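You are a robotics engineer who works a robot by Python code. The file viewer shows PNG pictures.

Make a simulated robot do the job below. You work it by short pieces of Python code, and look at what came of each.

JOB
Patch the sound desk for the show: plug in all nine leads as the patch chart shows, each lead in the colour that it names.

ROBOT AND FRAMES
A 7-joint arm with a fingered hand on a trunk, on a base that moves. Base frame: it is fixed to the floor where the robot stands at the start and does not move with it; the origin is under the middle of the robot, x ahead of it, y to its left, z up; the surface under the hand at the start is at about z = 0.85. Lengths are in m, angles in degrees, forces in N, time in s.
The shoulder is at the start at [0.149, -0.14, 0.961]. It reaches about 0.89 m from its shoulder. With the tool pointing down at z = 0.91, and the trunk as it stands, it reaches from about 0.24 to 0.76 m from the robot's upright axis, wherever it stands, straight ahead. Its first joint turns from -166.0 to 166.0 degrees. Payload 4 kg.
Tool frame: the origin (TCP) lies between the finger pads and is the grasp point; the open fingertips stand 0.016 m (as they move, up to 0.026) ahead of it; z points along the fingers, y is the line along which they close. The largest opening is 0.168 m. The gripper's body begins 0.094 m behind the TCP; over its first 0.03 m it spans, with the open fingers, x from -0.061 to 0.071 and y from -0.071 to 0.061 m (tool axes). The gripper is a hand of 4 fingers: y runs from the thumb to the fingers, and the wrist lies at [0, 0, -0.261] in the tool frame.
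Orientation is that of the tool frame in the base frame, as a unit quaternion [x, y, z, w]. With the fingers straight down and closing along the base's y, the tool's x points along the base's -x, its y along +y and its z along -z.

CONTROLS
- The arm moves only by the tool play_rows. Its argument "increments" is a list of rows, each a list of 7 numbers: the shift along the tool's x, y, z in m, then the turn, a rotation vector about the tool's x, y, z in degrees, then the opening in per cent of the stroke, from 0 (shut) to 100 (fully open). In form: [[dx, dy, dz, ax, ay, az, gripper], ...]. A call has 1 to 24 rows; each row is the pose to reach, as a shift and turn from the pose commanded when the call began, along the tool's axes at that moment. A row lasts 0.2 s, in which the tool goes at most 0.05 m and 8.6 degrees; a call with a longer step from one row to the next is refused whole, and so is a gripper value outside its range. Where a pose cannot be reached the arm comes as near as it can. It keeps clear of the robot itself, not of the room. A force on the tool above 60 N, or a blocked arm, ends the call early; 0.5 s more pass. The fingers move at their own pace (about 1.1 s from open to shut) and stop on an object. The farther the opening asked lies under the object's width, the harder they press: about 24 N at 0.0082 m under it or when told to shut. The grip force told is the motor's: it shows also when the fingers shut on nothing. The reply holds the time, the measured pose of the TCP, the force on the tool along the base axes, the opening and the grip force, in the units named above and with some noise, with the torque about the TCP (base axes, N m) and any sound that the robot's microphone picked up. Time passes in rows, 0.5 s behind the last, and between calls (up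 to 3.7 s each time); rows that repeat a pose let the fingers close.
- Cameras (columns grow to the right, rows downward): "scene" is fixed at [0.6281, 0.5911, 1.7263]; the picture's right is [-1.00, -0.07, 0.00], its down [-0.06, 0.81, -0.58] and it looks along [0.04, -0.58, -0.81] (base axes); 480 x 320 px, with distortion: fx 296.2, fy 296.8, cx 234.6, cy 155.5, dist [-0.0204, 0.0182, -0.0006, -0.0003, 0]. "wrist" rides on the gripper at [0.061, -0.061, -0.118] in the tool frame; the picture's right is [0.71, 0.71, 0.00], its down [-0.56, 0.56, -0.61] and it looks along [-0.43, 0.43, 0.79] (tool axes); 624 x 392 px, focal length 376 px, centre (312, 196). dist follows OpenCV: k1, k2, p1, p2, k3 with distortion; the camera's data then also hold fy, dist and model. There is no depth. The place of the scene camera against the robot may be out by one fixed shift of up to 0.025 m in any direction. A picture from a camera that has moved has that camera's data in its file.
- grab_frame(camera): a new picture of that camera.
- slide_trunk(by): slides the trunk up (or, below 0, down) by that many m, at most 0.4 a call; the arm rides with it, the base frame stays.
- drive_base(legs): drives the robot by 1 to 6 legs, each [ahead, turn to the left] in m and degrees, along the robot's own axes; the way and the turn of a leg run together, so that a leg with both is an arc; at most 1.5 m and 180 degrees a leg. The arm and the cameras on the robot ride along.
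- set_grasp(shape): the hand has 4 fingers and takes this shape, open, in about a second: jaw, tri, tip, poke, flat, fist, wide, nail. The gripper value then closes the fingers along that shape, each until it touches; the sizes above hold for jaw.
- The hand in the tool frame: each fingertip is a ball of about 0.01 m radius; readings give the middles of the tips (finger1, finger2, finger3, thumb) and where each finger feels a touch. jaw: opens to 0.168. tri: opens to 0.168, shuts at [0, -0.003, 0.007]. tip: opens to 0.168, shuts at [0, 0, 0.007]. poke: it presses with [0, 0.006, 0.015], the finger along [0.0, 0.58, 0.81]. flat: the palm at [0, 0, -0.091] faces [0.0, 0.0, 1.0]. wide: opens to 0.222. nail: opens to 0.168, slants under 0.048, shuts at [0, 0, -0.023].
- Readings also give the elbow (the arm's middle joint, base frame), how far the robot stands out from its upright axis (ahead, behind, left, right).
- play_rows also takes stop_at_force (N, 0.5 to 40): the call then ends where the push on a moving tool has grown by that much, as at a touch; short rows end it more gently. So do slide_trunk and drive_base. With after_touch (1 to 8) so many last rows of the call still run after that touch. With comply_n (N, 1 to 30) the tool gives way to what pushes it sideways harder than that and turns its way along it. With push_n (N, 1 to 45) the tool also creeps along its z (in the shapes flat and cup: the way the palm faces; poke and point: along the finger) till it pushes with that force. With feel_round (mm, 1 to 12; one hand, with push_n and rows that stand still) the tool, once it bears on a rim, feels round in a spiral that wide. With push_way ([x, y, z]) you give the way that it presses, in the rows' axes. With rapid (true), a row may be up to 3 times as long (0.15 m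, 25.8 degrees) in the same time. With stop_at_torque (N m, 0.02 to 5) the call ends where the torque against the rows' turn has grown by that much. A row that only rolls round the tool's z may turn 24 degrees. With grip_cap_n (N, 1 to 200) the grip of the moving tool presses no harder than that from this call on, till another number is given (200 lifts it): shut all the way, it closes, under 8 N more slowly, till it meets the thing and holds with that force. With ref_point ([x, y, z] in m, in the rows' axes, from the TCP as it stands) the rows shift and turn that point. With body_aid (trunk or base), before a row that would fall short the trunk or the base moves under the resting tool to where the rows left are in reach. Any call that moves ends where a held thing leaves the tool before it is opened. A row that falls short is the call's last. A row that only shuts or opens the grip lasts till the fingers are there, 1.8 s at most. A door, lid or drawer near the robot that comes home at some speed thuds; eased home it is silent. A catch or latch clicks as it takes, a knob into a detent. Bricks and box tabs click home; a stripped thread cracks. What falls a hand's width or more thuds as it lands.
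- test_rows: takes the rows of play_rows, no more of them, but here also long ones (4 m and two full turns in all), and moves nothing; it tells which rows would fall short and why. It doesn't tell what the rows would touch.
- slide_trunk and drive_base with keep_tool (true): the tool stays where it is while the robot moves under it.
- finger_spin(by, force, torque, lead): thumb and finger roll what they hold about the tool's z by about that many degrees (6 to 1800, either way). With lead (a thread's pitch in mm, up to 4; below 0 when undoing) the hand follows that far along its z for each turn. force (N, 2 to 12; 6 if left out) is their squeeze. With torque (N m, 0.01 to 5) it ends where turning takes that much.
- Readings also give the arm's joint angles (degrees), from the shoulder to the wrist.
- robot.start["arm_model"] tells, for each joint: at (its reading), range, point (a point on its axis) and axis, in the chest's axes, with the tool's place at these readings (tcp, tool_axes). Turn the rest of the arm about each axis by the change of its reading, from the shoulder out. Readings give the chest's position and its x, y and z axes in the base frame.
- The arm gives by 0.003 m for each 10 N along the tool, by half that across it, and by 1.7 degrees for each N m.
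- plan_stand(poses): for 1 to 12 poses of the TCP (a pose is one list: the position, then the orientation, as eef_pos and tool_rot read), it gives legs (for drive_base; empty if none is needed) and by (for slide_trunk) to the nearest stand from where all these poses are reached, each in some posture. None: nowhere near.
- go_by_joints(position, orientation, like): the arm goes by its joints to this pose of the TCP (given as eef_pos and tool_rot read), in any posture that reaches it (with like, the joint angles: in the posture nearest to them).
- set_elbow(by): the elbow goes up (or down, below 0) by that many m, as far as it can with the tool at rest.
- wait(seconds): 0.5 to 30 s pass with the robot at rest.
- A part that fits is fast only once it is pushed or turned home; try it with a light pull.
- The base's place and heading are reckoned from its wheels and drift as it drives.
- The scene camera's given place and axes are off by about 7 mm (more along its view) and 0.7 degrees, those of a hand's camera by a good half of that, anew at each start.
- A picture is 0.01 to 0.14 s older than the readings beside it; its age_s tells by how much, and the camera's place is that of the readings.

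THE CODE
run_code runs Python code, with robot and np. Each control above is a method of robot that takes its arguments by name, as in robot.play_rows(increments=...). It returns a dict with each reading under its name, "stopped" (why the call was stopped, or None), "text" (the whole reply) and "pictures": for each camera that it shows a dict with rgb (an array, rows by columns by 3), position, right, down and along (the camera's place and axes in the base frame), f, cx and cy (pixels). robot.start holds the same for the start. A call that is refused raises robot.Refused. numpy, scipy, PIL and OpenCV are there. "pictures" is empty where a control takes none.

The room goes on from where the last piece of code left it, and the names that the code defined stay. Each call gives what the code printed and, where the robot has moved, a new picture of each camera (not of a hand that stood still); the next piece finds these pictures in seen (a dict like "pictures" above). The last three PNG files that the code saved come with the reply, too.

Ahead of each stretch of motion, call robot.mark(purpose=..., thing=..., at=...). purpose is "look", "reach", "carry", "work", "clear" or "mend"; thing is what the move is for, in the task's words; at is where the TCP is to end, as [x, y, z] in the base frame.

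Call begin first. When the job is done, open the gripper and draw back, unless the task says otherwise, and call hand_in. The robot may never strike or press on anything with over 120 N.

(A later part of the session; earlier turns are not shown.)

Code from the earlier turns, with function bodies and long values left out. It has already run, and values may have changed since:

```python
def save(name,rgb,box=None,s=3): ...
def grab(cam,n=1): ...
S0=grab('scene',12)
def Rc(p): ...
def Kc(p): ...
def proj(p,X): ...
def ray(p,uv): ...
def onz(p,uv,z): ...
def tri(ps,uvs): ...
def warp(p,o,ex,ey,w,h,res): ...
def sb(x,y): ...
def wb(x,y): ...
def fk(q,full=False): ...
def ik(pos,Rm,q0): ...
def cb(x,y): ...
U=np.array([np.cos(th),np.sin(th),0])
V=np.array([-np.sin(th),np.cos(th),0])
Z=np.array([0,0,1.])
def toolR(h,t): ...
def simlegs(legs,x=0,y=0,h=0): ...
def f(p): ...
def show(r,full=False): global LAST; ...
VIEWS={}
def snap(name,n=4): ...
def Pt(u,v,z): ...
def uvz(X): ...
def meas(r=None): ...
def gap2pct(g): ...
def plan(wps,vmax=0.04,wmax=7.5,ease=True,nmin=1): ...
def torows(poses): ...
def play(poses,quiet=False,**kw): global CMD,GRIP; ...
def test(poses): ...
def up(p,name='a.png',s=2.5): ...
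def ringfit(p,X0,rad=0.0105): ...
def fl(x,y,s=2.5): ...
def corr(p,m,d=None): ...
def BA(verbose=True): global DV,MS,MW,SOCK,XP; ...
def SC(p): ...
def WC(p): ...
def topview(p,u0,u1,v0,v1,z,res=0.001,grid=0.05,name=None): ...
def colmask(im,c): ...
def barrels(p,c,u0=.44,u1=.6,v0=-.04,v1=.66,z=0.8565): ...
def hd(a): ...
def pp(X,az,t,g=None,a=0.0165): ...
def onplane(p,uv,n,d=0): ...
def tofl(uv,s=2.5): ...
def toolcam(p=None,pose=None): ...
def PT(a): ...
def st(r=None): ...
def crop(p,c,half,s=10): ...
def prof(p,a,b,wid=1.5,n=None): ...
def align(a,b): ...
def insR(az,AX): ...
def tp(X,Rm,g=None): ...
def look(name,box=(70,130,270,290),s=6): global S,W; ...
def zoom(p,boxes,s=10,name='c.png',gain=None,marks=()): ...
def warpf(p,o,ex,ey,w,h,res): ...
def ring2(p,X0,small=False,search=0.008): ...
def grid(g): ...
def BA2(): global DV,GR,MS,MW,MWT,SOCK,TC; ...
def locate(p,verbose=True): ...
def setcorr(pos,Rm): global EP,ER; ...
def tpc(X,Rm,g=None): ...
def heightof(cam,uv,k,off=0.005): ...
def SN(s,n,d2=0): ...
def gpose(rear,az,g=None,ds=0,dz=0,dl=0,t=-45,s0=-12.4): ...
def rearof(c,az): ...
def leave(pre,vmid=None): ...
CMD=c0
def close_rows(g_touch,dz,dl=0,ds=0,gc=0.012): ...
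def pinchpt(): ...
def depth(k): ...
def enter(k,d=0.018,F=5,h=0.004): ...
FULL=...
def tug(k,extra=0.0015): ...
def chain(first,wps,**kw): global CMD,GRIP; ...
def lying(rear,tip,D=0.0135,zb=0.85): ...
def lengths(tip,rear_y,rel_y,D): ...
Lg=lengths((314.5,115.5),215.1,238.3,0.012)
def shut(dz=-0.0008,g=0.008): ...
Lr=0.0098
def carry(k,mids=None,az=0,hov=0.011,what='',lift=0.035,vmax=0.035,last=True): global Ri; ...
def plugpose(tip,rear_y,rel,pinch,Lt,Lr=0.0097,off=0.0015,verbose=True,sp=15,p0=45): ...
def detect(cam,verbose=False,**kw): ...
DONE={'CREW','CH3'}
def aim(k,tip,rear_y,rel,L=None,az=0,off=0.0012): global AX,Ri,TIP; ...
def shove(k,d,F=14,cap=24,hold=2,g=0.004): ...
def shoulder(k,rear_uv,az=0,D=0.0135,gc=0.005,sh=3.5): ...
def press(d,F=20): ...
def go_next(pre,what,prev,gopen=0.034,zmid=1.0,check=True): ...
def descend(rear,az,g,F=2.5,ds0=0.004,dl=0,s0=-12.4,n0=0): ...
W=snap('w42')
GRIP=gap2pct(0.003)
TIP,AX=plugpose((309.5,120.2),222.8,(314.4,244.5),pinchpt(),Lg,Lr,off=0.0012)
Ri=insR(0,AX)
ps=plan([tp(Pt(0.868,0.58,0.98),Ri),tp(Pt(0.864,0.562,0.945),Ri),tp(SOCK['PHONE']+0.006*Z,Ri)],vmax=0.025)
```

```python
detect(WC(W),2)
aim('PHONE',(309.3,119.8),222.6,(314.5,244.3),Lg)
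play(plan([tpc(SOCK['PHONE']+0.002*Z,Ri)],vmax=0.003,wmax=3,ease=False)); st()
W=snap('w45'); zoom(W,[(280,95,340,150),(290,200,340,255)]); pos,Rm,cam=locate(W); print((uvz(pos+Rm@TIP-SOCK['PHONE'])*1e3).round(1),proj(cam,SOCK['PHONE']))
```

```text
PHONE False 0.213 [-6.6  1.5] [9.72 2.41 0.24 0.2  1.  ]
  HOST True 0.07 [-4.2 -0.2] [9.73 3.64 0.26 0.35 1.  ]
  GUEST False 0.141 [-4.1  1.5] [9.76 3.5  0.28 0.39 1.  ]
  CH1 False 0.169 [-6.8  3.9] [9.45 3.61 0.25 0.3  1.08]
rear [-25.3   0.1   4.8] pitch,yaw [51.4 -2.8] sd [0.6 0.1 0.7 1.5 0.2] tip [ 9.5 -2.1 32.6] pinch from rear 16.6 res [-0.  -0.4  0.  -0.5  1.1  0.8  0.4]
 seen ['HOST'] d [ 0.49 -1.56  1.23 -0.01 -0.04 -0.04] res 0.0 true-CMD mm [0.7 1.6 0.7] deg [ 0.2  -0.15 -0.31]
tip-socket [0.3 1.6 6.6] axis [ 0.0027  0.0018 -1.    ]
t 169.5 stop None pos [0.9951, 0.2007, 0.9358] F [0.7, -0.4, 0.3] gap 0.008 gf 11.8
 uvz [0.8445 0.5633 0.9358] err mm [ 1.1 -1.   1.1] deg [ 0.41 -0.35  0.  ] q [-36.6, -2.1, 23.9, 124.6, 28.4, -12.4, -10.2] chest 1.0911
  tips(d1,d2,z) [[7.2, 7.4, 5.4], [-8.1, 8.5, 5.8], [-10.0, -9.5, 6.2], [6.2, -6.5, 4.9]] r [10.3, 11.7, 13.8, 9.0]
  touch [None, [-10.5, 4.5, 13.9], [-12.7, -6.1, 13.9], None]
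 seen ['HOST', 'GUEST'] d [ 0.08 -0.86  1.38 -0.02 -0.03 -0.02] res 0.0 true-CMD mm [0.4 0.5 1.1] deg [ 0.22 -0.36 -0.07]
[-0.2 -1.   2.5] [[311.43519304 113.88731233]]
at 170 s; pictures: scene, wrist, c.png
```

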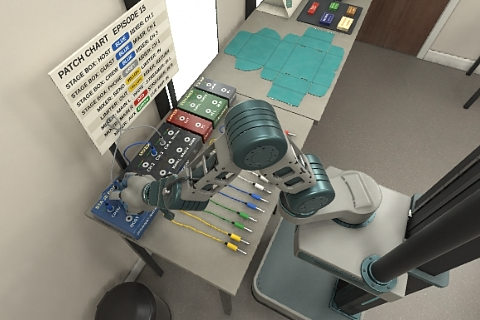

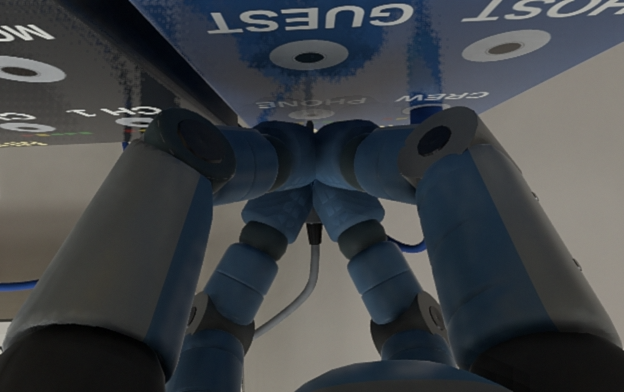

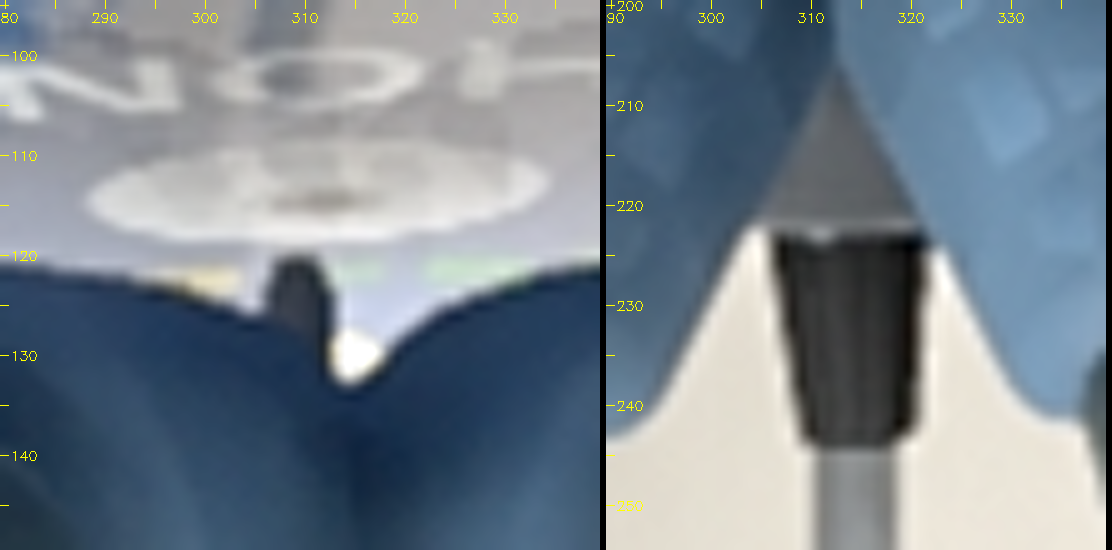

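```python
p0,R0=CMD[0].copy()+0.0007*V,CMD[1]
robot.mark(purpose='work',thing='plug into STAGE BOX: PHONE',at=(p0-0.012*Z).round(3).tolist())
play([(p0-0.0005*Z,R0,GRIP)]+[(p0-0.002*i*Z,R0,GRIP) for i in range(1,7)],stop_at_force=4); st(); print('depth',depth('PHONE'))
W=snap('w46'); zoom(W,[(280,95,340,150),(290,200,340,255)]); pos,Rm,cam=locate(W); print((uvz(pos+Rm@TIP-SOCK['PHONE'])*1e3).round(1),proj(cam,SOCK['PHONE']))
```

```text
t 171.1 stop stopped in row 5: the force on the tool changed by as much as was asked; the commanded pose now lies on the row's line, as far along as the tool got pos [0.9965, 0.2012, 0.9319] F [0.0, -0.4, 0.9] gap 0.008 gf 12.5
stopped in row 5: the force on the tool changed by as much as was asked; the commanded pose now lies on the row's line, as far along as the tool got
 uvz [0.8456 0.5643 0.9319] err mm [0. 0. 0.] deg [0. 0. 0.] q [-36.7, -2.2, 24.7, 124.1, 28.6, -12.5, -10.1] chest 1.091
  tips(d1,d2,z) [[7.2, 7.4, 5.4], [-8.1, 8.5, 5.8], [-10.0, -9.5, 6.2], [6.2, -6.5, 4.9]] r [10.3, 11.7, 13.8, 9.0]
  touch [None, [-11.4, 5.3, 13.4], [-12.2, -6.0, 13.7], None]
   stopped in row 5 the force on the tool changed by as much as was asked; the commanded pose now lies on the row's line, as far along as the tool got
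depth 1.5
 seen ['HOST', 'GUEST'] d [ 1.37  0.66  1.25 -0.11  0.    0.06] res 0.02 true-CMD mm [-0.9  1.5  0.8] deg [-0.08 -0.08 -0.06]
[ 0.8 -0.2 -0.7] [[309.74977836 120.9446245 ]]
at 171 s; pictures: scene, wrist, c.png
```

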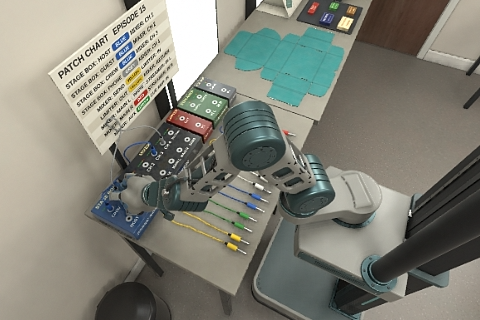

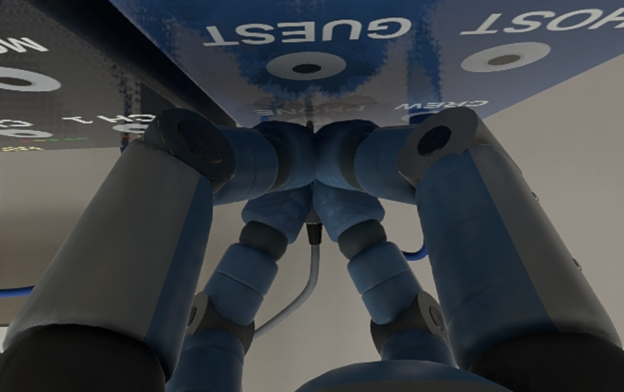

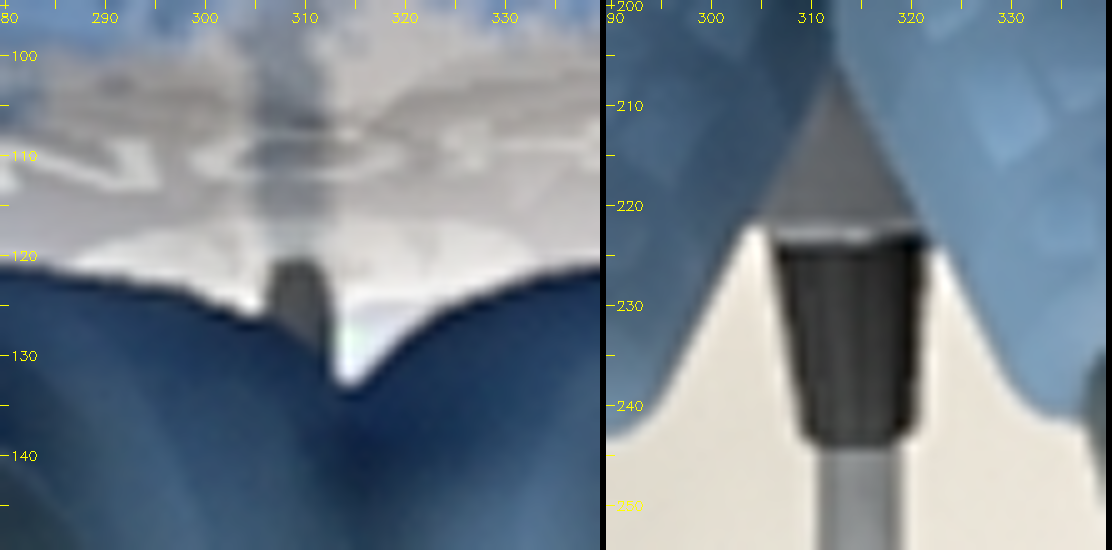

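```python
aim('PHONE',(309.3,120.0),223.4,(314.7,244.2),Lg)
pos,Rm,cam=locate(W,False); print('contact',(uvz(onz(cam,[(309.3,120.0),(309.3,120.3)],SOCK['PHONE'][2])-SOCK['PHONE'])*1e3).round(1))
t,v,a,d=prof(W,(309.3,112),(309.3,127),wid=1); print([(round(112+t[i],1),int(v[i].mean())) for i in range(0,len(t),5)])
t,v,a,d=prof(W,(320,112),(320,127),wid=1); print([(round(112+t[i],1),int(v[i].mean())) for i in range(0,len(t),5)])
a=2*np.pi*np.arange(8)/8; print(proj(cam,SOCK['PHONE']+0.0102*(np.cos(a)[:,None]*U+np.sin(a)[:,None]*V)).round(1))
```

```text
rear [-26.4   0.1   5.9] pitch,yaw [54.5 -2.9] sd [0.6 0.1 0.7 1.8 0.2] tip [ 9.9 -2.1 31.7] pinch from rear 16.3 res [-0.  -0.8  0.  -0.4  1.5  1.5  0.6]
 seen ['HOST', 'GUEST'] d [ 1.37  0.66  1.25 -0.11  0.    0.06] res 0.02 true-CMD mm [-0.9  1.5  0.8] deg [-0.08 -0.08 -0.06]
tip-socket [-0.1 -0.2 -0.5] axis [-0.0514 -0.0038 -0.9987]
contact [[-2.  -0.2  0. ]
 [-1.4 -0.2  0. ]]
[(np.float64(112.0), 54), (np.float64(112.5), 52), (np.float64(113.0), 49), (np.float64(113.5), 48), (np.float64(114.0), 48), (np.float64(114.5), 48), (np.float64(115.0), 50), (np.float64(115.5), 52), (np.float64(116.0), 56), (np.float64(116.5), 62), (np.float64(117.0), 66), (np.float64(117.5), 68), (np.float64(118.0), 69), (np.float64(118.5), 70), (np.float64(119.0), 69), (np.float64(119.5), 66), (np.float64(120.0), 58), (np.float64(120.5), 43), (np.float64(121.0), 28), (np.float64(121.5), 22), (np.float64(122.0), 21), (np.float64(122.5), 21), (np.float64(123.0), 23), (np.float64(123.5), 23), (np.float64(124.0), 24), (np.float64(124.5), 24), (np.float64(125.0), 24), (np.float64(125.5), 24), (np.float64(126.0), 24), (np.float64(126.5), 24)]
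[(np.float64(112.0), 66), (np.float64(112.5), 66), (np.float64(113.0), 67), (np.float64(113.5), 69), (np.float64(114.0), 72), (np.float64(114.5), 73), (np.float64(115.0), 74), (np.float64(115.5), 75), (np.float64(116.0), 77), (np.float64(116.5), 81), (np.float64(117.0), 85), (np.float64(117.5), 86), (np.float64(118.0), 87), (np.float64(118.5), 89), (np.float64(119.0), 91), (np.float64(119.5), 93), (np.float64(120.0), 95), (np.float64(120.5), 97), (np.float64(121.0), 98), (np.float64(121.5), 100), (np.float64(122.0), 101), (np.float64(122.5), 104), (np.float64(123.0), 106), (np.float64(123.5), 108), (np.float64(124.0), 108), (np.float64(124.5), 101), (np.float64(125.0), 94), (np.float64(125.5), 94), (np.float64(126.0), 94), (np.float64(126.5), 92)]
[[309.8 125.4]
 [325.7 123.5]
 [333.2 120. ]
 [327.  116.7]
 [309.6 115.9]
 [292.3 118.1]
 [286.3 121.9]
 [294.  124.8]]
at 171 s; pictures: none, as the robot has not moved
```

```python
t0=CMD[0]+CMD[1]@TIP; Rn=align(Rm@AX,-Z)@CMD[1]
w=(t0+0.0012*Z+0.0013*U-Rn@TIP,Rn,GRIP)
play([(CMD[0]+0.0012*Z,CMD[1],GRIP),w,w]); st()
W=snap('w47'); zoom(W,[(280,95,340,150),(290,200,340,255)]); pos,Rm,cam=locate(W); print((uvz(pos+Rm@TIP-SOCK['PHONE'])*1e3).round(1),proj(cam,SOCK['PHONE']))
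```

```text
t 174.2 stop None pos [0.9966, 0.2007, 0.9321] F [0.5, 0.3, -0.3] gap 0.008 gf 11.7
 uvz [0.8459 0.5639 0.9321] err mm [ 0.4 -0.3 -0. ] deg [ 0.14  0.25 -0.05] q [-37.6, -1.9, 25.8, 125.6, 30.7, -16.6, -7.8] chest 1.0911
  tips(d1,d2,z) [[7.2, 7.4, 5.4], [-8.1, 8.5, 5.8], [-10.0, -9.5, 6.2], [6.2, -6.5, 4.9]] r [10.3, 11.7, 13.8, 9.0]
  touch [None, [-10.0, 4.6, 13.9], [-12.6, -5.8, 13.7], None]
 seen ['HOST'] d [-0.04  0.14 -0.12  0.    0.    0.  ] res 0.0 true-CMD mm [-0.8  1.1  0.7] deg [ 0.16  0.35 -0.04]
[ 1.  -0.5  0.5] [[310.36902441 118.13497595]]
at 174 s; pictures: scene, wrist, c.png
```

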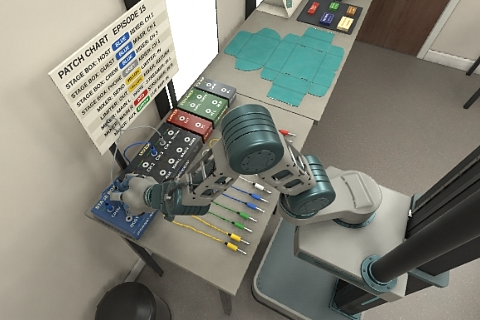

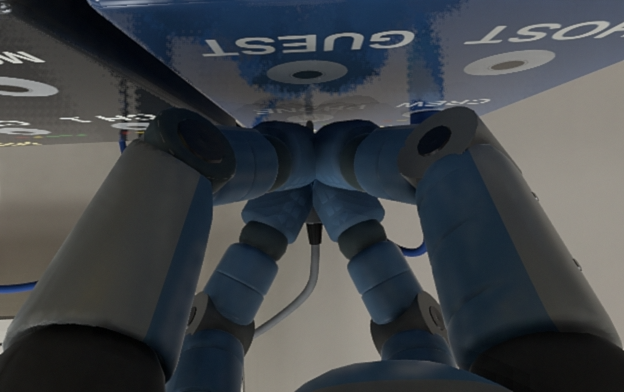

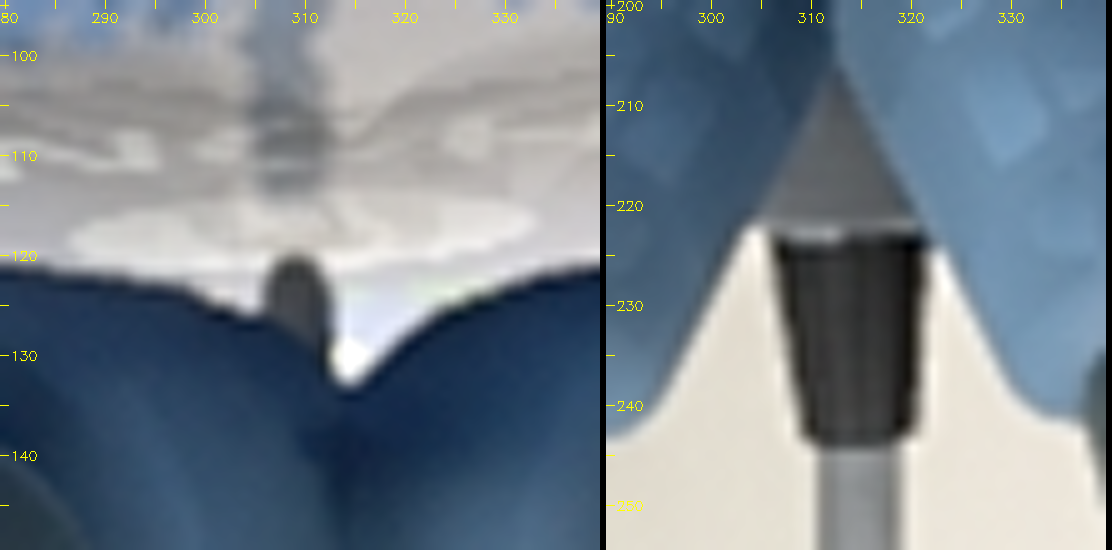

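```python
p0,R0=CMD[0].copy()+0.0003*V+0.0002*U,CMD[1]
play([(p0-0.002*i*Z,R0,GRIP) for i in range(1,6)],stop_at_force=4); st(); print('depth',depth('PHONE'))
W=snap('w48'); zoom(W,[(280,95,340,150),(290,200,340,255)]); pos,Rm,cam=locate(W); print((uvz(pos+Rm@TIP-SOCK['PHONE'])*1e3).round(1),proj(cam,SOCK['PHONE']))
```

```text
t 178.0 stop stopped in row 5: the force on the tool changed by as much as was asked; the commanded pose now lies on the row's line, as far along as the tool got pos [0.9976, 0.2013, 0.9269] F [0.8, -0.8, -1.4] gap 0.008 gf 11.7
stopped in row 5: the force on the tool changed by as much as was asked; the commanded pose now lies on the row's line, as far along as the tool got
 uvz [0.8466 0.5648 0.9269] err mm [0. 0. 0.] deg [0. 0. 0.] q [-37.7, -1.9, 27.1, 125.5, 31.0, -17.8, -7.1] chest 1.091
  tips(d1,d2,z) [[7.2, 7.4, 5.4], [-8.1, 8.5, 5.8], [-10.0, -9.5, 6.2], [6.2, -6.5, 4.9]] r [10.3, 11.7, 13.8, 9.0]
  touch [None, [-11.3, 5.1, 13.9], [-12.7, -6.0, 14.5], None]
   stopped in row 5 the force on the tool changed by as much as was asked; the commanded pose now lies on the row's line, as far along as the tool got
depth 5.3
 seen ['GUEST'] d [ 0.5   0.83  0.78 -0.   -0.02  0.03] res 0.0 true-CMD mm [-1.3  0.8 -0.4] deg [ 0.07  0.05 -0.03]
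[ 1.6 -0.3 -5.8] [[310.59980393 132.56039639]]
at 178 s; pictures: scene, wrist, c.png
```

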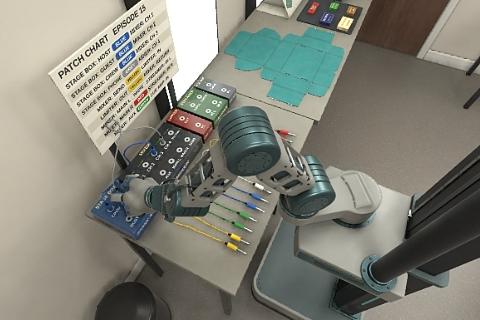

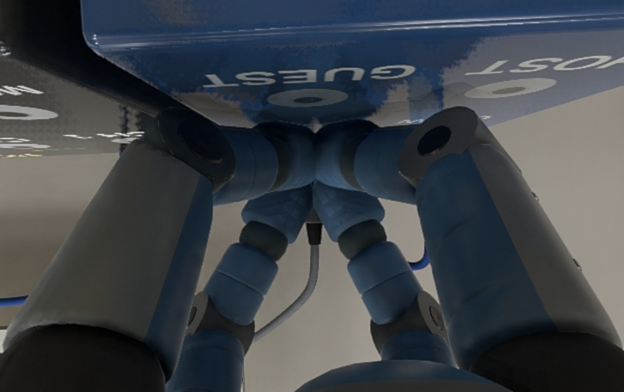

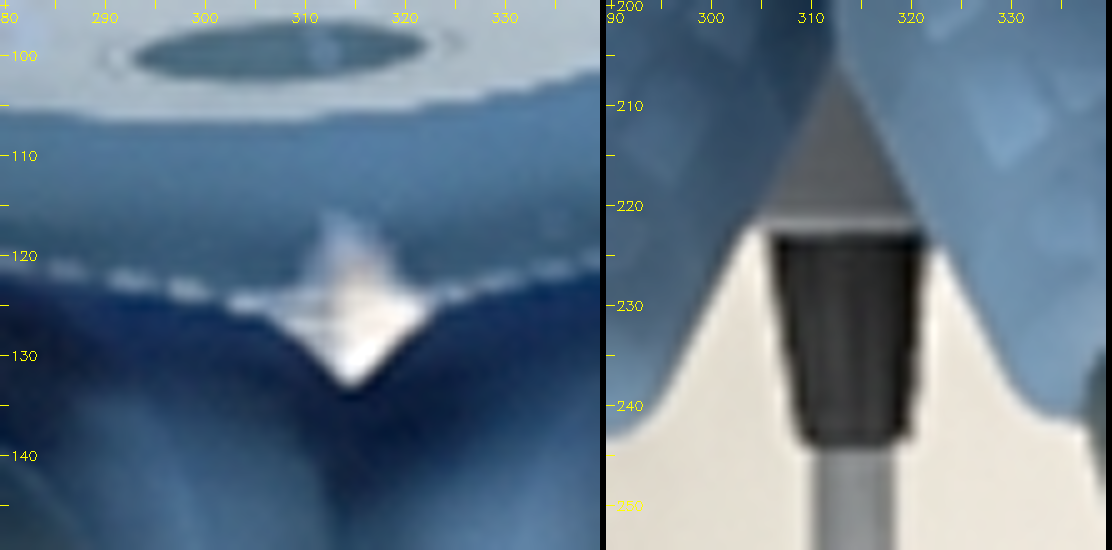

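```python
p0,R0=CMD[0].copy(),CMD[1]
play([(p0-0.0022*i*Z,R0,GRIP) for i in range(1,4)],stop_at_force=10); st(); print('depth',depth('PHONE'))
W=snap('w49'); zoom(W,[(280,95,340,150),(290,200,340,255)])
```

```text
t 181.0 stop None pos [0.9975, 0.2014, 0.923] F [-0.8, 0.5, 6.5] gap 0.008 gf 12.1
 uvz [0.8465 0.5648 0.923 ] err mm [-0.1  0.1  2.7] deg [-0.18 -0.46  0.03] q [-37.8, -1.8, 28.0, 125.5, 31.5, -18.9, -6.4] chest 1.0912
  tips(d1,d2,z) [[7.2, 7.4, 5.4], [-8.1, 8.5, 5.8], [-10.0, -9.5, 6.2], [6.2, -6.5, 4.9]] r [10.3, 11.7, 13.8, 9.0]
  touch [None, [-10.3, 4.6, 13.9], [-12.2, -7.1, 14.2], None]
depth 9.1
at 181 s; pictures: scene, wrist, c.png
```

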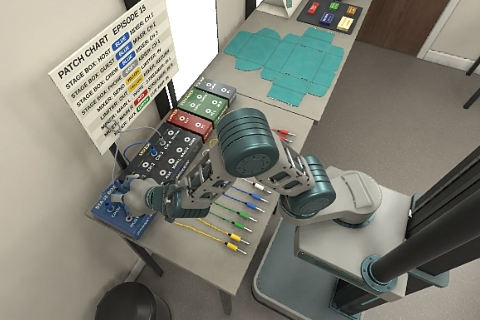

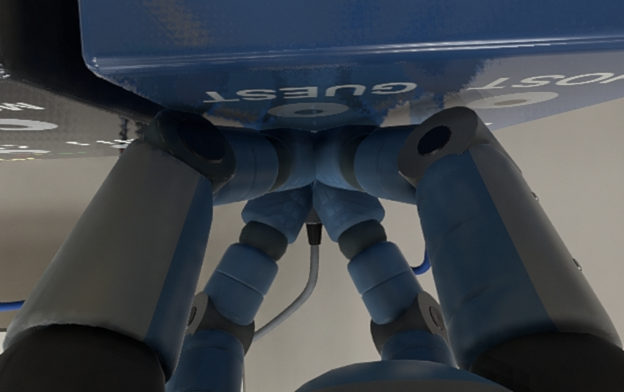

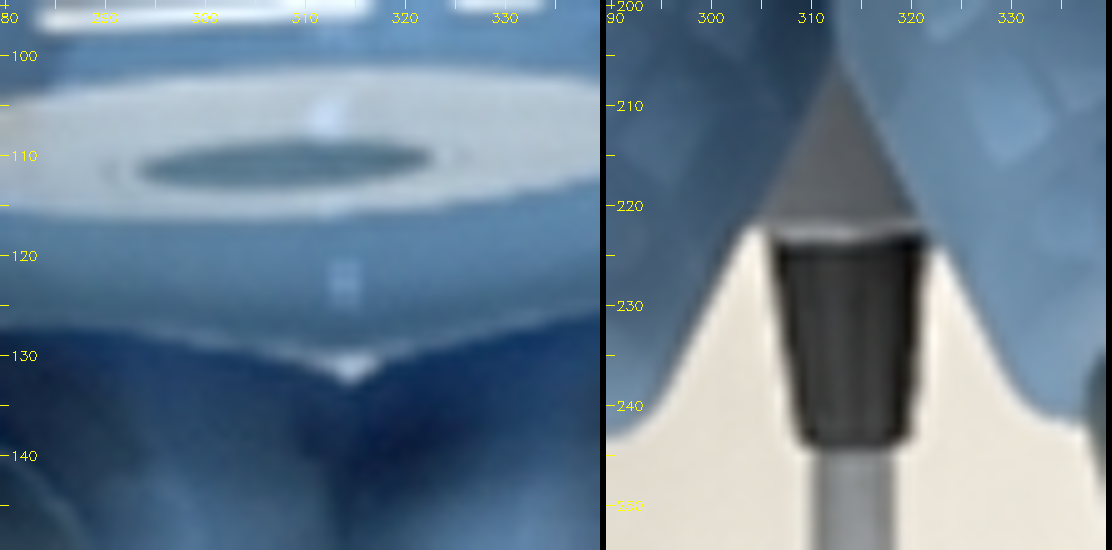

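```python
def shoulder(k,rear_uv,az=0,D=0.0135,gc=0.005,sh=3.5,g1=None):
    pos,Rm,cam=locate(W); hh=heightof(cam,rear_uv,k,D/2-.0005); print('top',uvz(hh))
    Rp=toolR(hd(az),45); top=SOCK[k]+hh[2]*Z; e=pos-CMD[0]; e[2]=0; e=np.clip(e,-.0015,.0015)*0.5
    tgt=top-Rp@SN(sh,-12.8)-e; g=gap2pct(D+0.014); rise=max(0,float((pos-CMD[0])[2])); g1=gap2pct(g1 or LAST['finger_gap']+0.009)
    robot.mark(purpose='work',thing='press plug home in '+FULL[k],at=(tgt-(hh[2]-0.03)*Z).round(3).tolist())
    first=[(CMD[0]+rise*0.8*Z,CMD[1],g1),(CMD[0]+(rise+0.001)*Z,CMD[1],g1)]
    ps=chain(first,[(tgt,Rp,g)],vmax=0.008,wmax=4,ease=False); ps+=[(tgt,Rp,gap2pct(gc))]*2
    play(ps,grip_cap_n=8); st(); return hh[2]-0.030
rem=shoulder('PHONE',(313.6,223.4),D=0.012)
W=snap('w50'); up(W,s=2)
```

```text
seen [] d [0. 0. 0. 0. 0. 0.] res None true-CMD mm [-1.5  1.6  3.7] deg [-0.1  -0.56  0.06]
top [-0.0055  0.0003  0.0364]
t 184.3 stop None pos [1.0008, 0.2, 0.9482] F [0.5, -0.2, 2.2] gap 0.0039 gf 0.0
 uvz [0.8501 0.5648 0.9482] err mm [-1.4  0.1  2.7] deg [-0.01  0.03 -0.02] q [-34.9, -2.7, 22.2, 117.0, 25.7, 2.1, -17.5] chest 1.0911
  tips(d1,d2,z) [[9.5, 9.6, 6.5], [-9.7, 9.3, 7.6], [-9.1, -9.8, 7.8], [8.6, -9.1, 7.3]] r [13.5, 13.4, 13.4, 12.5]
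  touch [None, [-11.2, 2.7, 10.6], [-11.0, -3.6, 11.0], None]
   mean force [-0.08, -0.42, 2.52]
at 184 s; pictures: scene, wrist, a.png
```

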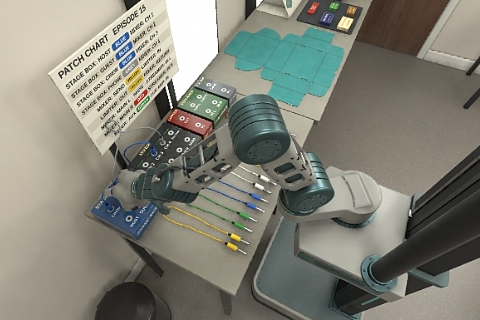

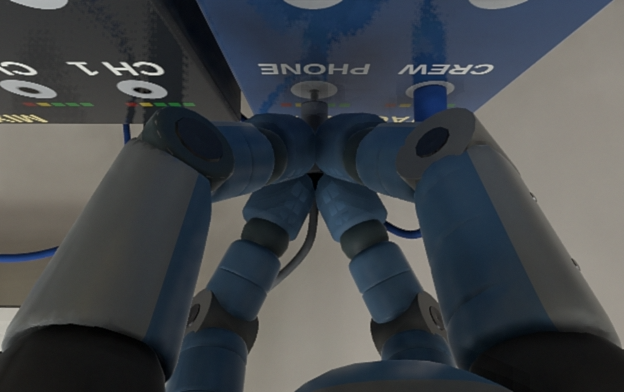

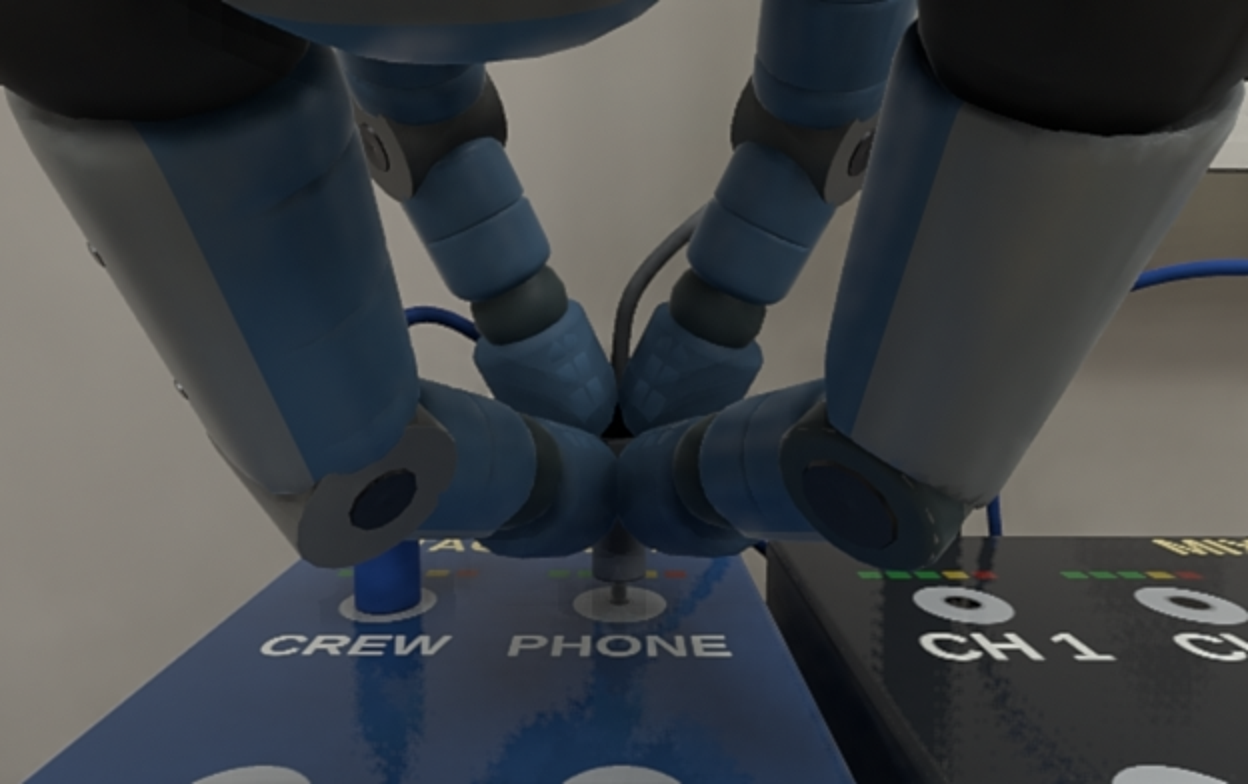

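```python
def press(d,F=20,du=0):
    p0,R0=CMD[0].copy(),CMD[1]; z0=LAST['eef_pos'][2]; n=int(np.ceil(d/0.003)); h=R0[:,2].copy(); h[2]=0; h/=np.linalg.norm(h)
    play([(p0+du*h-d*i/n*Z,R0,GRIP) for i in range(1,n+1)],stop_at_force=F); st(); print('moved',round((z0-LAST['eef_pos'][2])*1e3,1))
press(0.018,F=18,du=0.0015)
W=snap('w51'); zoom(W,[(270,70,360,150)],s=8)
```

```text
t 185.8 stop None pos [1.0009, 0.2001, 0.9381] F [-3.9, 0.7, 15.4] gap 0.0052 gf 0.1
 uvz [0.8501 0.5649 0.9381] err mm [-2.8  0.3 10.6] deg [-0.34 -1.08  0.03] q [-35.0, -2.7, 24.2, 117.5, 26.1, -0.8, -16.1] chest 1.0894
  tips(d1,d2,z) [[9.5, 9.6, 6.5], [-9.4, 9.0, 7.3], [-8.8, -9.1, 7.1], [8.6, -9.1, 7.3]] r [13.5, 13.0, 12.6, 12.5]
  touch [None, [-8.4, 4.3, 11.9], [-7.8, -5.3, 11.6], None]
   heard snap
moved 10.1
at 186 s; pictures: scene, wrist, c.png
```

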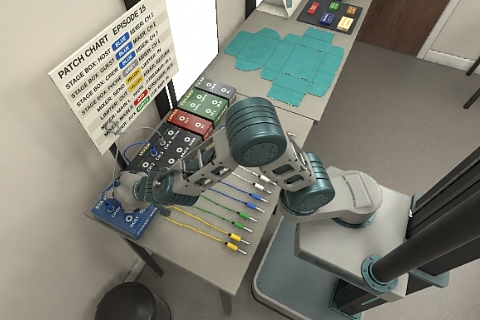

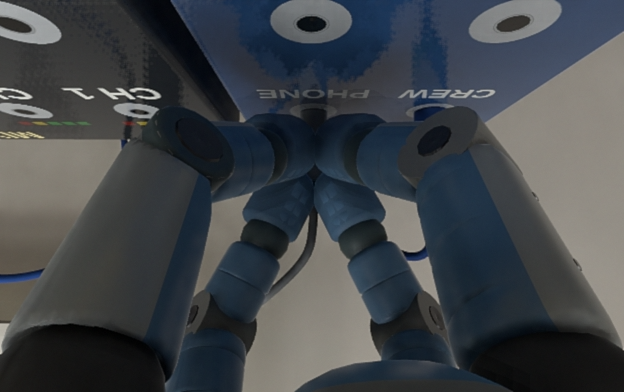

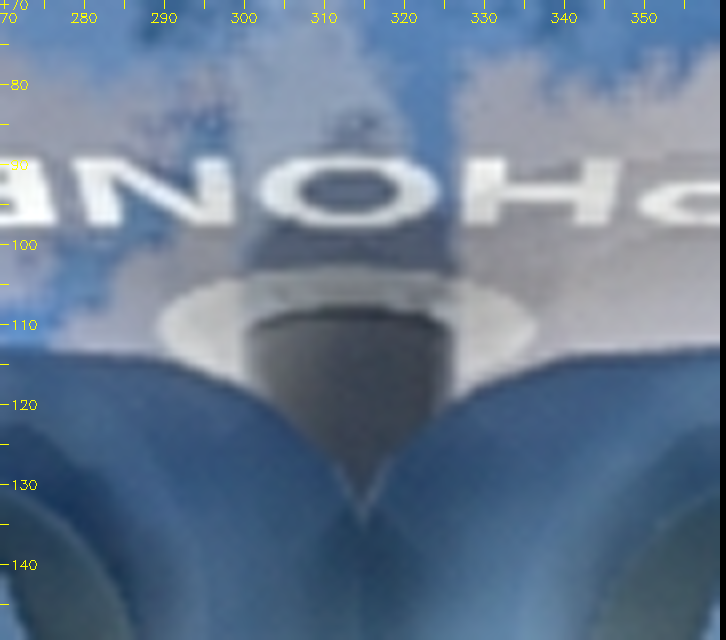

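```python
for n,k,x,ys in [('w19','CREW',315,(96,112)),('w39','CH4',311,(100,116)),('w51','PHONE',313,(99,115))]:
    p=VIEWS[n]; print(k,[int(v) for v in p['rgbf'][ys[0]:ys[1],x-3:x+4].mean((1,2))],ys[0],'| side',[int(v) for v in p['rgbf'][ys[0]:ys[1]+8,x-18:x-15].mean((1,2))])
DONE.add('PHONE')
S=grab('scene',8); topview(SC(S),.4,.95,-.06,.7,.8565,0.0006,name='a.png');
for c in ('blue','yellow','green','white','red'): print(c,barrels(SC(S),c))
```

```text
CREW [23, 24, 24, 21, 25, 44, 45, 43, 25, 18, 25, 25, 24, 24, 22, 22] 96 | side [55, 54, 50, 50, 50, 49, 50, 55, 69, 72, 73, 76, 79, 80, 81, 84, 89, 90, 74, 65, 67, 69, 71, 71]
CH4 [26, 25, 25, 23, 25, 41, 42, 40, 29, 16, 19, 20, 20, 20, 20, 20] 100 | side [38, 39, 38, 38, 39, 39, 40, 56, 61, 63, 64, 65, 66, 68, 72, 79, 83, 72, 53, 51, 54, 48, 24, 18]
PHONE [25, 25, 23, 24, 35, 40, 39, 37, 36, 21, 14, 19, 20, 19, 19, 18] 99 | side [43, 46, 46, 46, 45, 44, 52, 64, 65, 64, 64, 64, 65, 68, 71, 72, 73, 55, 31, 24, 26, 26, 26, 25]
blue [([0.5007, 0.3948], -0.6, [27.2, 12.6]), ([0.5003, 0.3592], -1.2, [27.1, 12.8])]
yellow [([0.4966, 0.5372], 0.3, [31.0, 17.0]), ([0.4995, 0.5093], -0.9, [31.2, 17.0])]
green [([0.5063, 0.4709], -0.3, [28.2, 13.4]), ([0.5073, 0.4349], 0.1, [27.8, 13.1])]
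white [([0.5065, 0.3185], -3.9, [28.1, 9.9]), ([0.5036, 0.2819], -5.5, [28.0, 10.0])]
red [([0.4956, 0.5392], -1.4, [21.2, 9.5]), ([0.4979, 0.5113], 2.2, [20.3, 10.4])]
at 186 s; pictures: a.png
```

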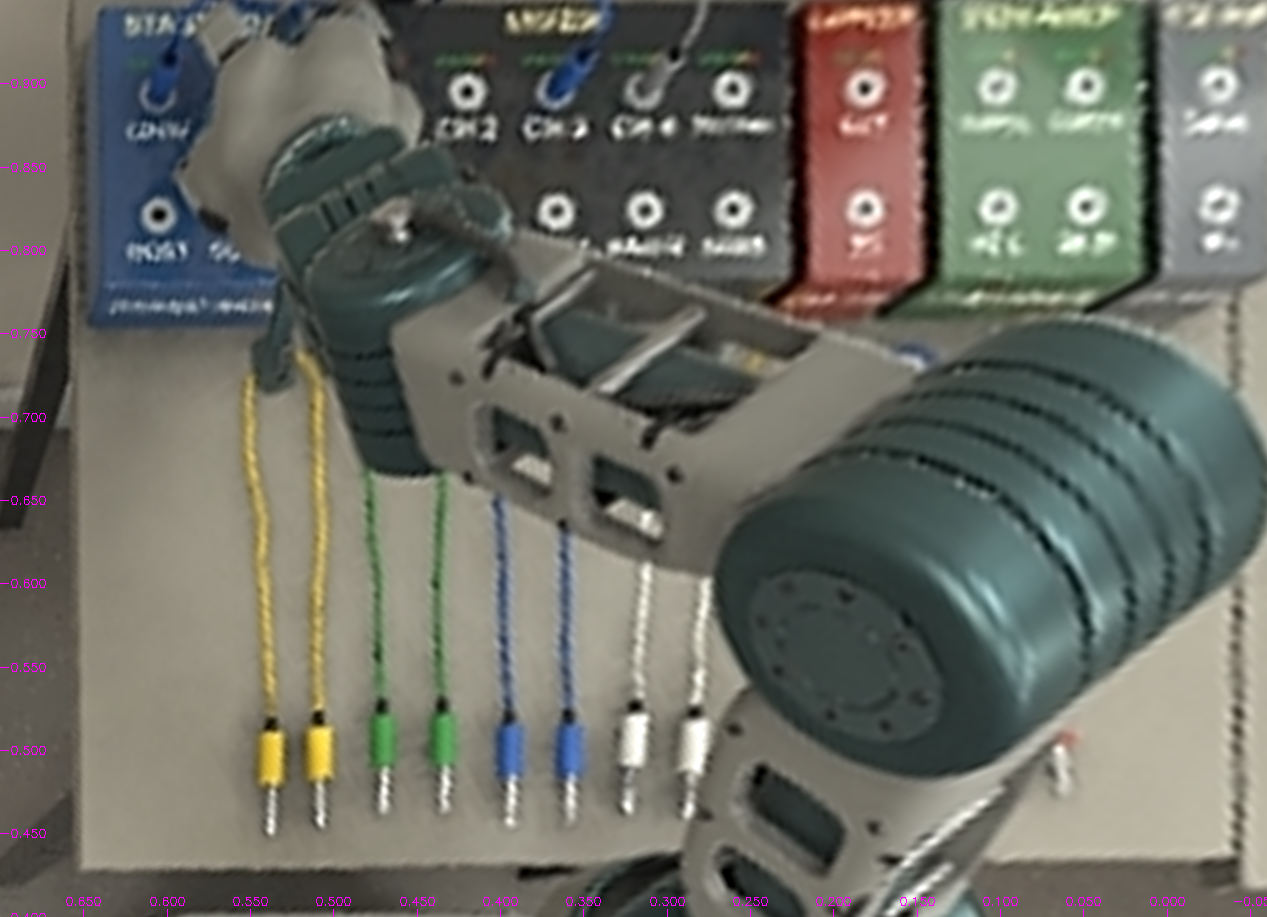

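```python
p0,R0=CMD[0].copy(),CMD[1]
play([(p0-0.002*U-0.001*Z,R0,GRIP),(p0-0.002*U-0.003*Z,R0,GRIP)],stop_at_force=10); st()
W=snap('w52'); zoom(W,[(270,70,360,150)],s=8)
p=W;x=313;ys=(99,118); print([int(v) for v in p['rgbf'][ys[0]:ys[1],x-3:x+4].mean((1,2))])
```

```text
t 186.7 stop None pos [1.0007, 0.2009, 0.937] F [-5.2, -0.2, 24.1] gap 0.0048 gf 0.0
 uvz [0.8496 0.5656 0.937 ] err mm [-1.3  0.9 12.5] deg [-0.44 -1.3  -0.05] q [-35.2, -2.8, 24.4, 117.9, 26.4, -1.6, -15.6] chest 1.0895
  tips(d1,d2,z) [[9.5, 9.6, 6.5], [-9.4, 9.0, 7.3], [-8.8, -9.1, 7.1], [8.6, -9.1, 7.3]] r [13.5, 13.0, 12.6, 12.5]
  touch [None, [-7.2, 4.9, 13.0], [-8.0, -4.2, 12.0], None]
[61, 35, 21, 22, 22, 24, 33, 39, 37, 37, 33, 15, 14, 16, 16, 16, 15, 15, 15]
at 187 s; pictures: scene, wrist, c.png
```

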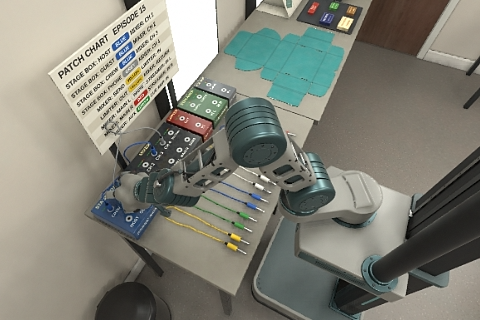

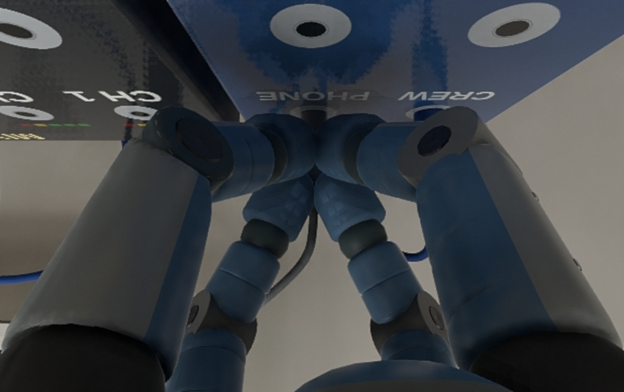

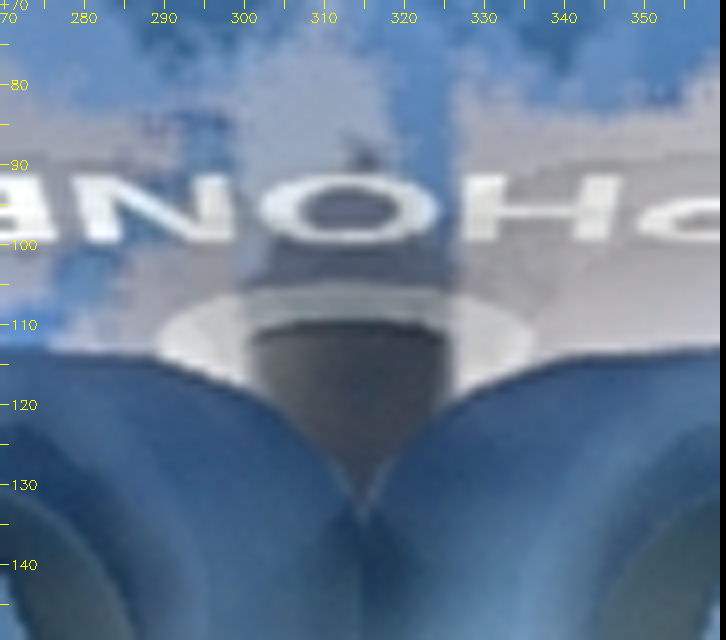

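```python
print(barrels(SC(S0),'yellow')[2:4])
b=barrels(SC(S0),'yellow')[2]
pre=gpose(rearof(b[0],0),0,0.0275,ds=0.008,dz=0.016)
go_next(pre,'yellow lead, first plug','STAGE BOX: PHONE'); look('w53',(70,60,330,290),5); print(barrels(toolcam(W,CMD),'yellow'))
```

```text
[([0.5023, 0.2452], 0.3, [30.3, 17.6]), ([0.5006, 0.2094], -4.6, [27.0, 17.7])]
t 191.8 stop None pos [0.5657, 0.0329, 0.8937] F [0.4, 0.1, -0.4] gap 0.0272 gf 0.1
 uvz [0.5109 0.2451 0.8937] err mm [-2.2 -0.1  0.1] deg [ 0.06 -0.19  0.28] q [6.9, -4.2, 22.2, 131.6, 6.0, 70.9, -52.7] chest 1.09
  tips(d1,d2,z) [[16.3, 15.8, 6.6], [-15.8, 17.1, 5.9], [-16.9, -17.2, 7.1], [15.9, -16.2, 7.6]] r [22.7, 23.3, 24.1, 22.7]
[([0.5039, 0.2443], 0.3, [31.1, 14.2]), ([0.5096, 0.2078], -30.9, [19.1, 11.3]), ([0.521, 0.0993], 3.1, [28.6, 8.7])]
at 192 s; pictures: scene, wrist, a.png, b.png
```

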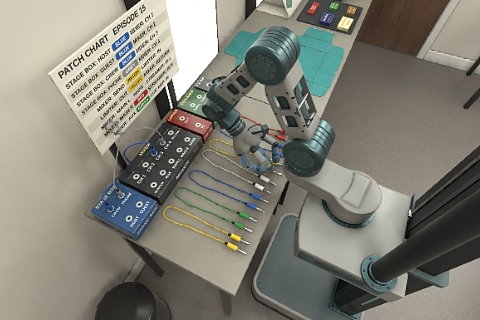

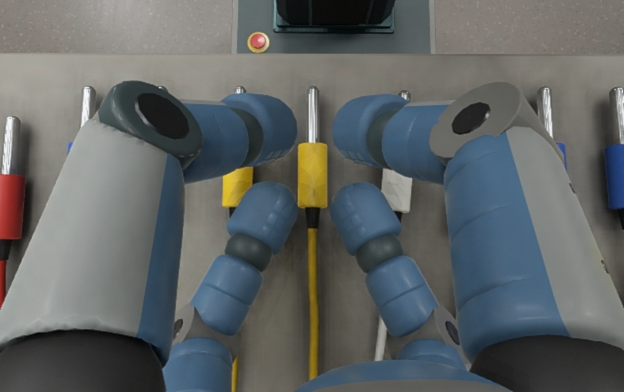

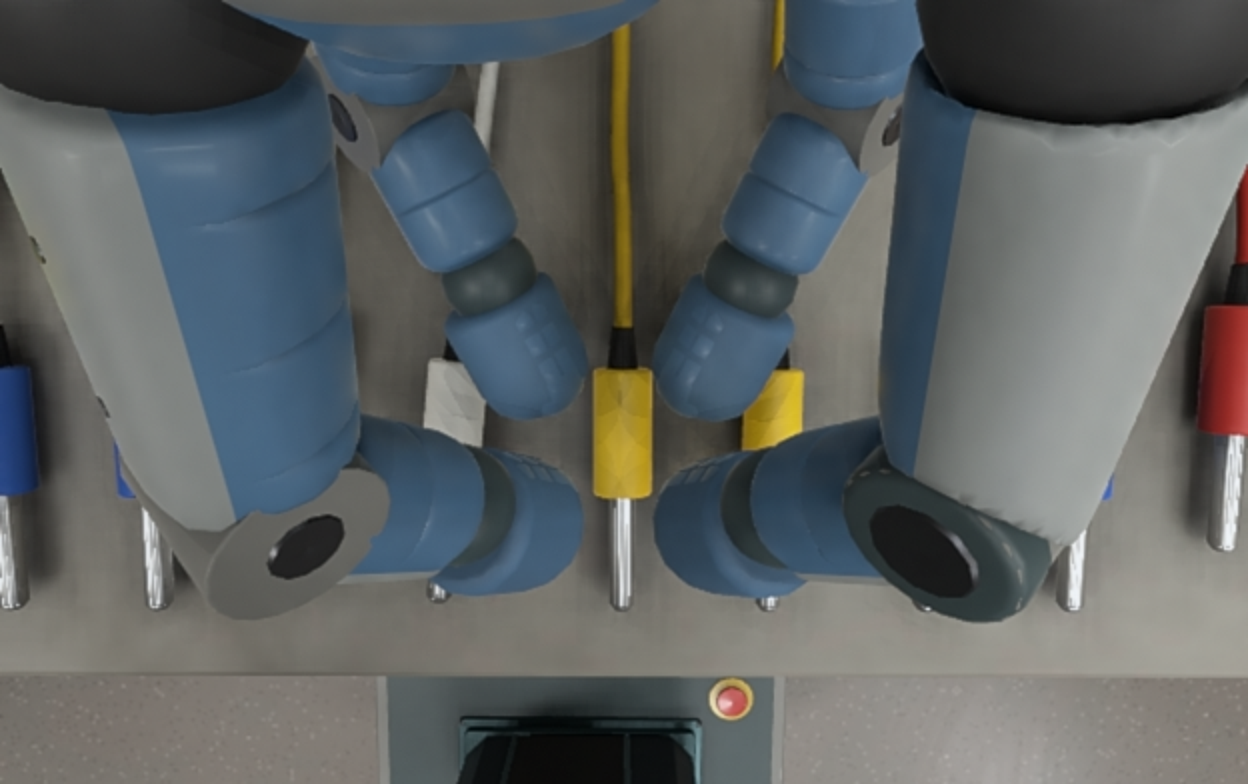

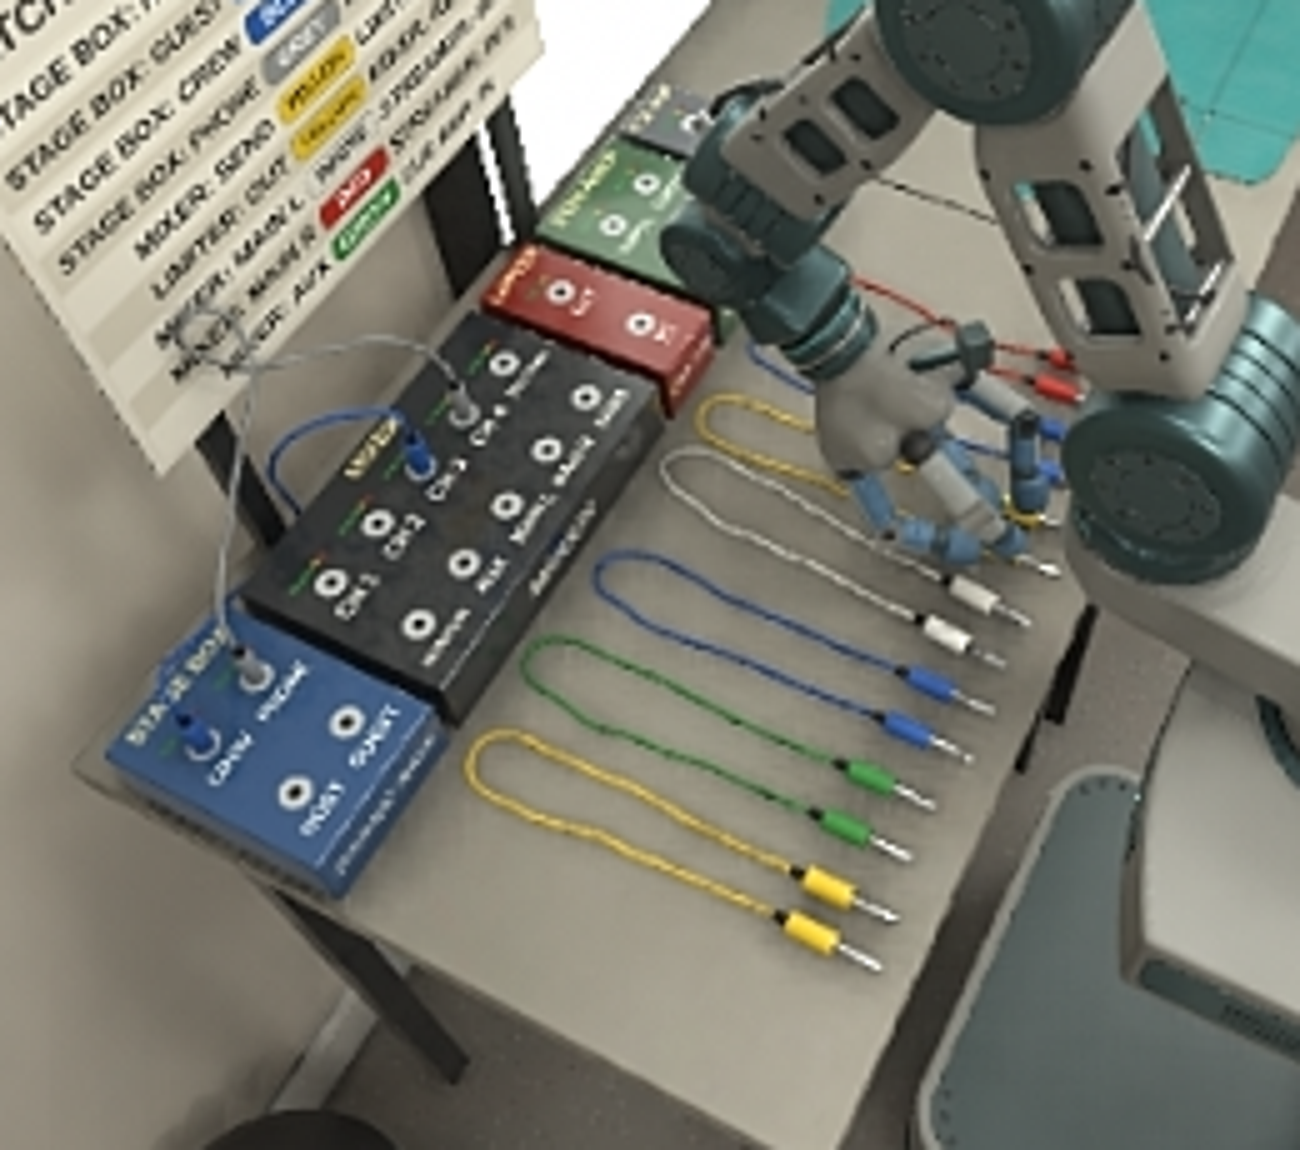

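```python
rear,az=lying((623,369),(622,611),0.014)
descend(rear,az,0.0252,ds0=0.003,n0=2)
W=snap('w54'); zoom(W,[(285,65,345,160),(285,185,345,260)],s=8)
```

```text
rear [0.5203 0.2445] az 0.1 len 0.0609
t 194.1 stop stopped in row 8: the force on the tool changed by as much as was asked; the commanded pose now lies on the row's line, as far along as the tool got pos [0.5622, 0.0324, 0.8769] F [0.4, 1.0, 1.6] gap 0.0251 gf 0.1
stopped in row 8: the force on the tool changed by as much as was asked; the commanded pose now lies on the row's line, as far along as the tool got
 uvz [0.5079 0.2433 0.8769] err mm [0. 0. 0.] deg [0. 0. 0.] q [7.1, -3.9, 25.3, 132.0, 5.5, 67.3, -52.4] chest 1.0899
  tips(d1,d2,z) [[15.3, 15.6, 6.9], [-15.8, 15.5, 6.9], [-14.6, -14.8, 6.2], [15.7, -15.3, 7.2]] r [21.9, 22.1, 20.8, 21.9]
  touch [None, [-17.3, 10.0, 15.0], [-18.2, -10.6, 13.8], None]
   stopped in row 8 the force on the tool changed by as much as was asked; the commanded pose now lies on the row's line, as far along as the tool got
at 194 s; pictures: scene, wrist, c.png
```

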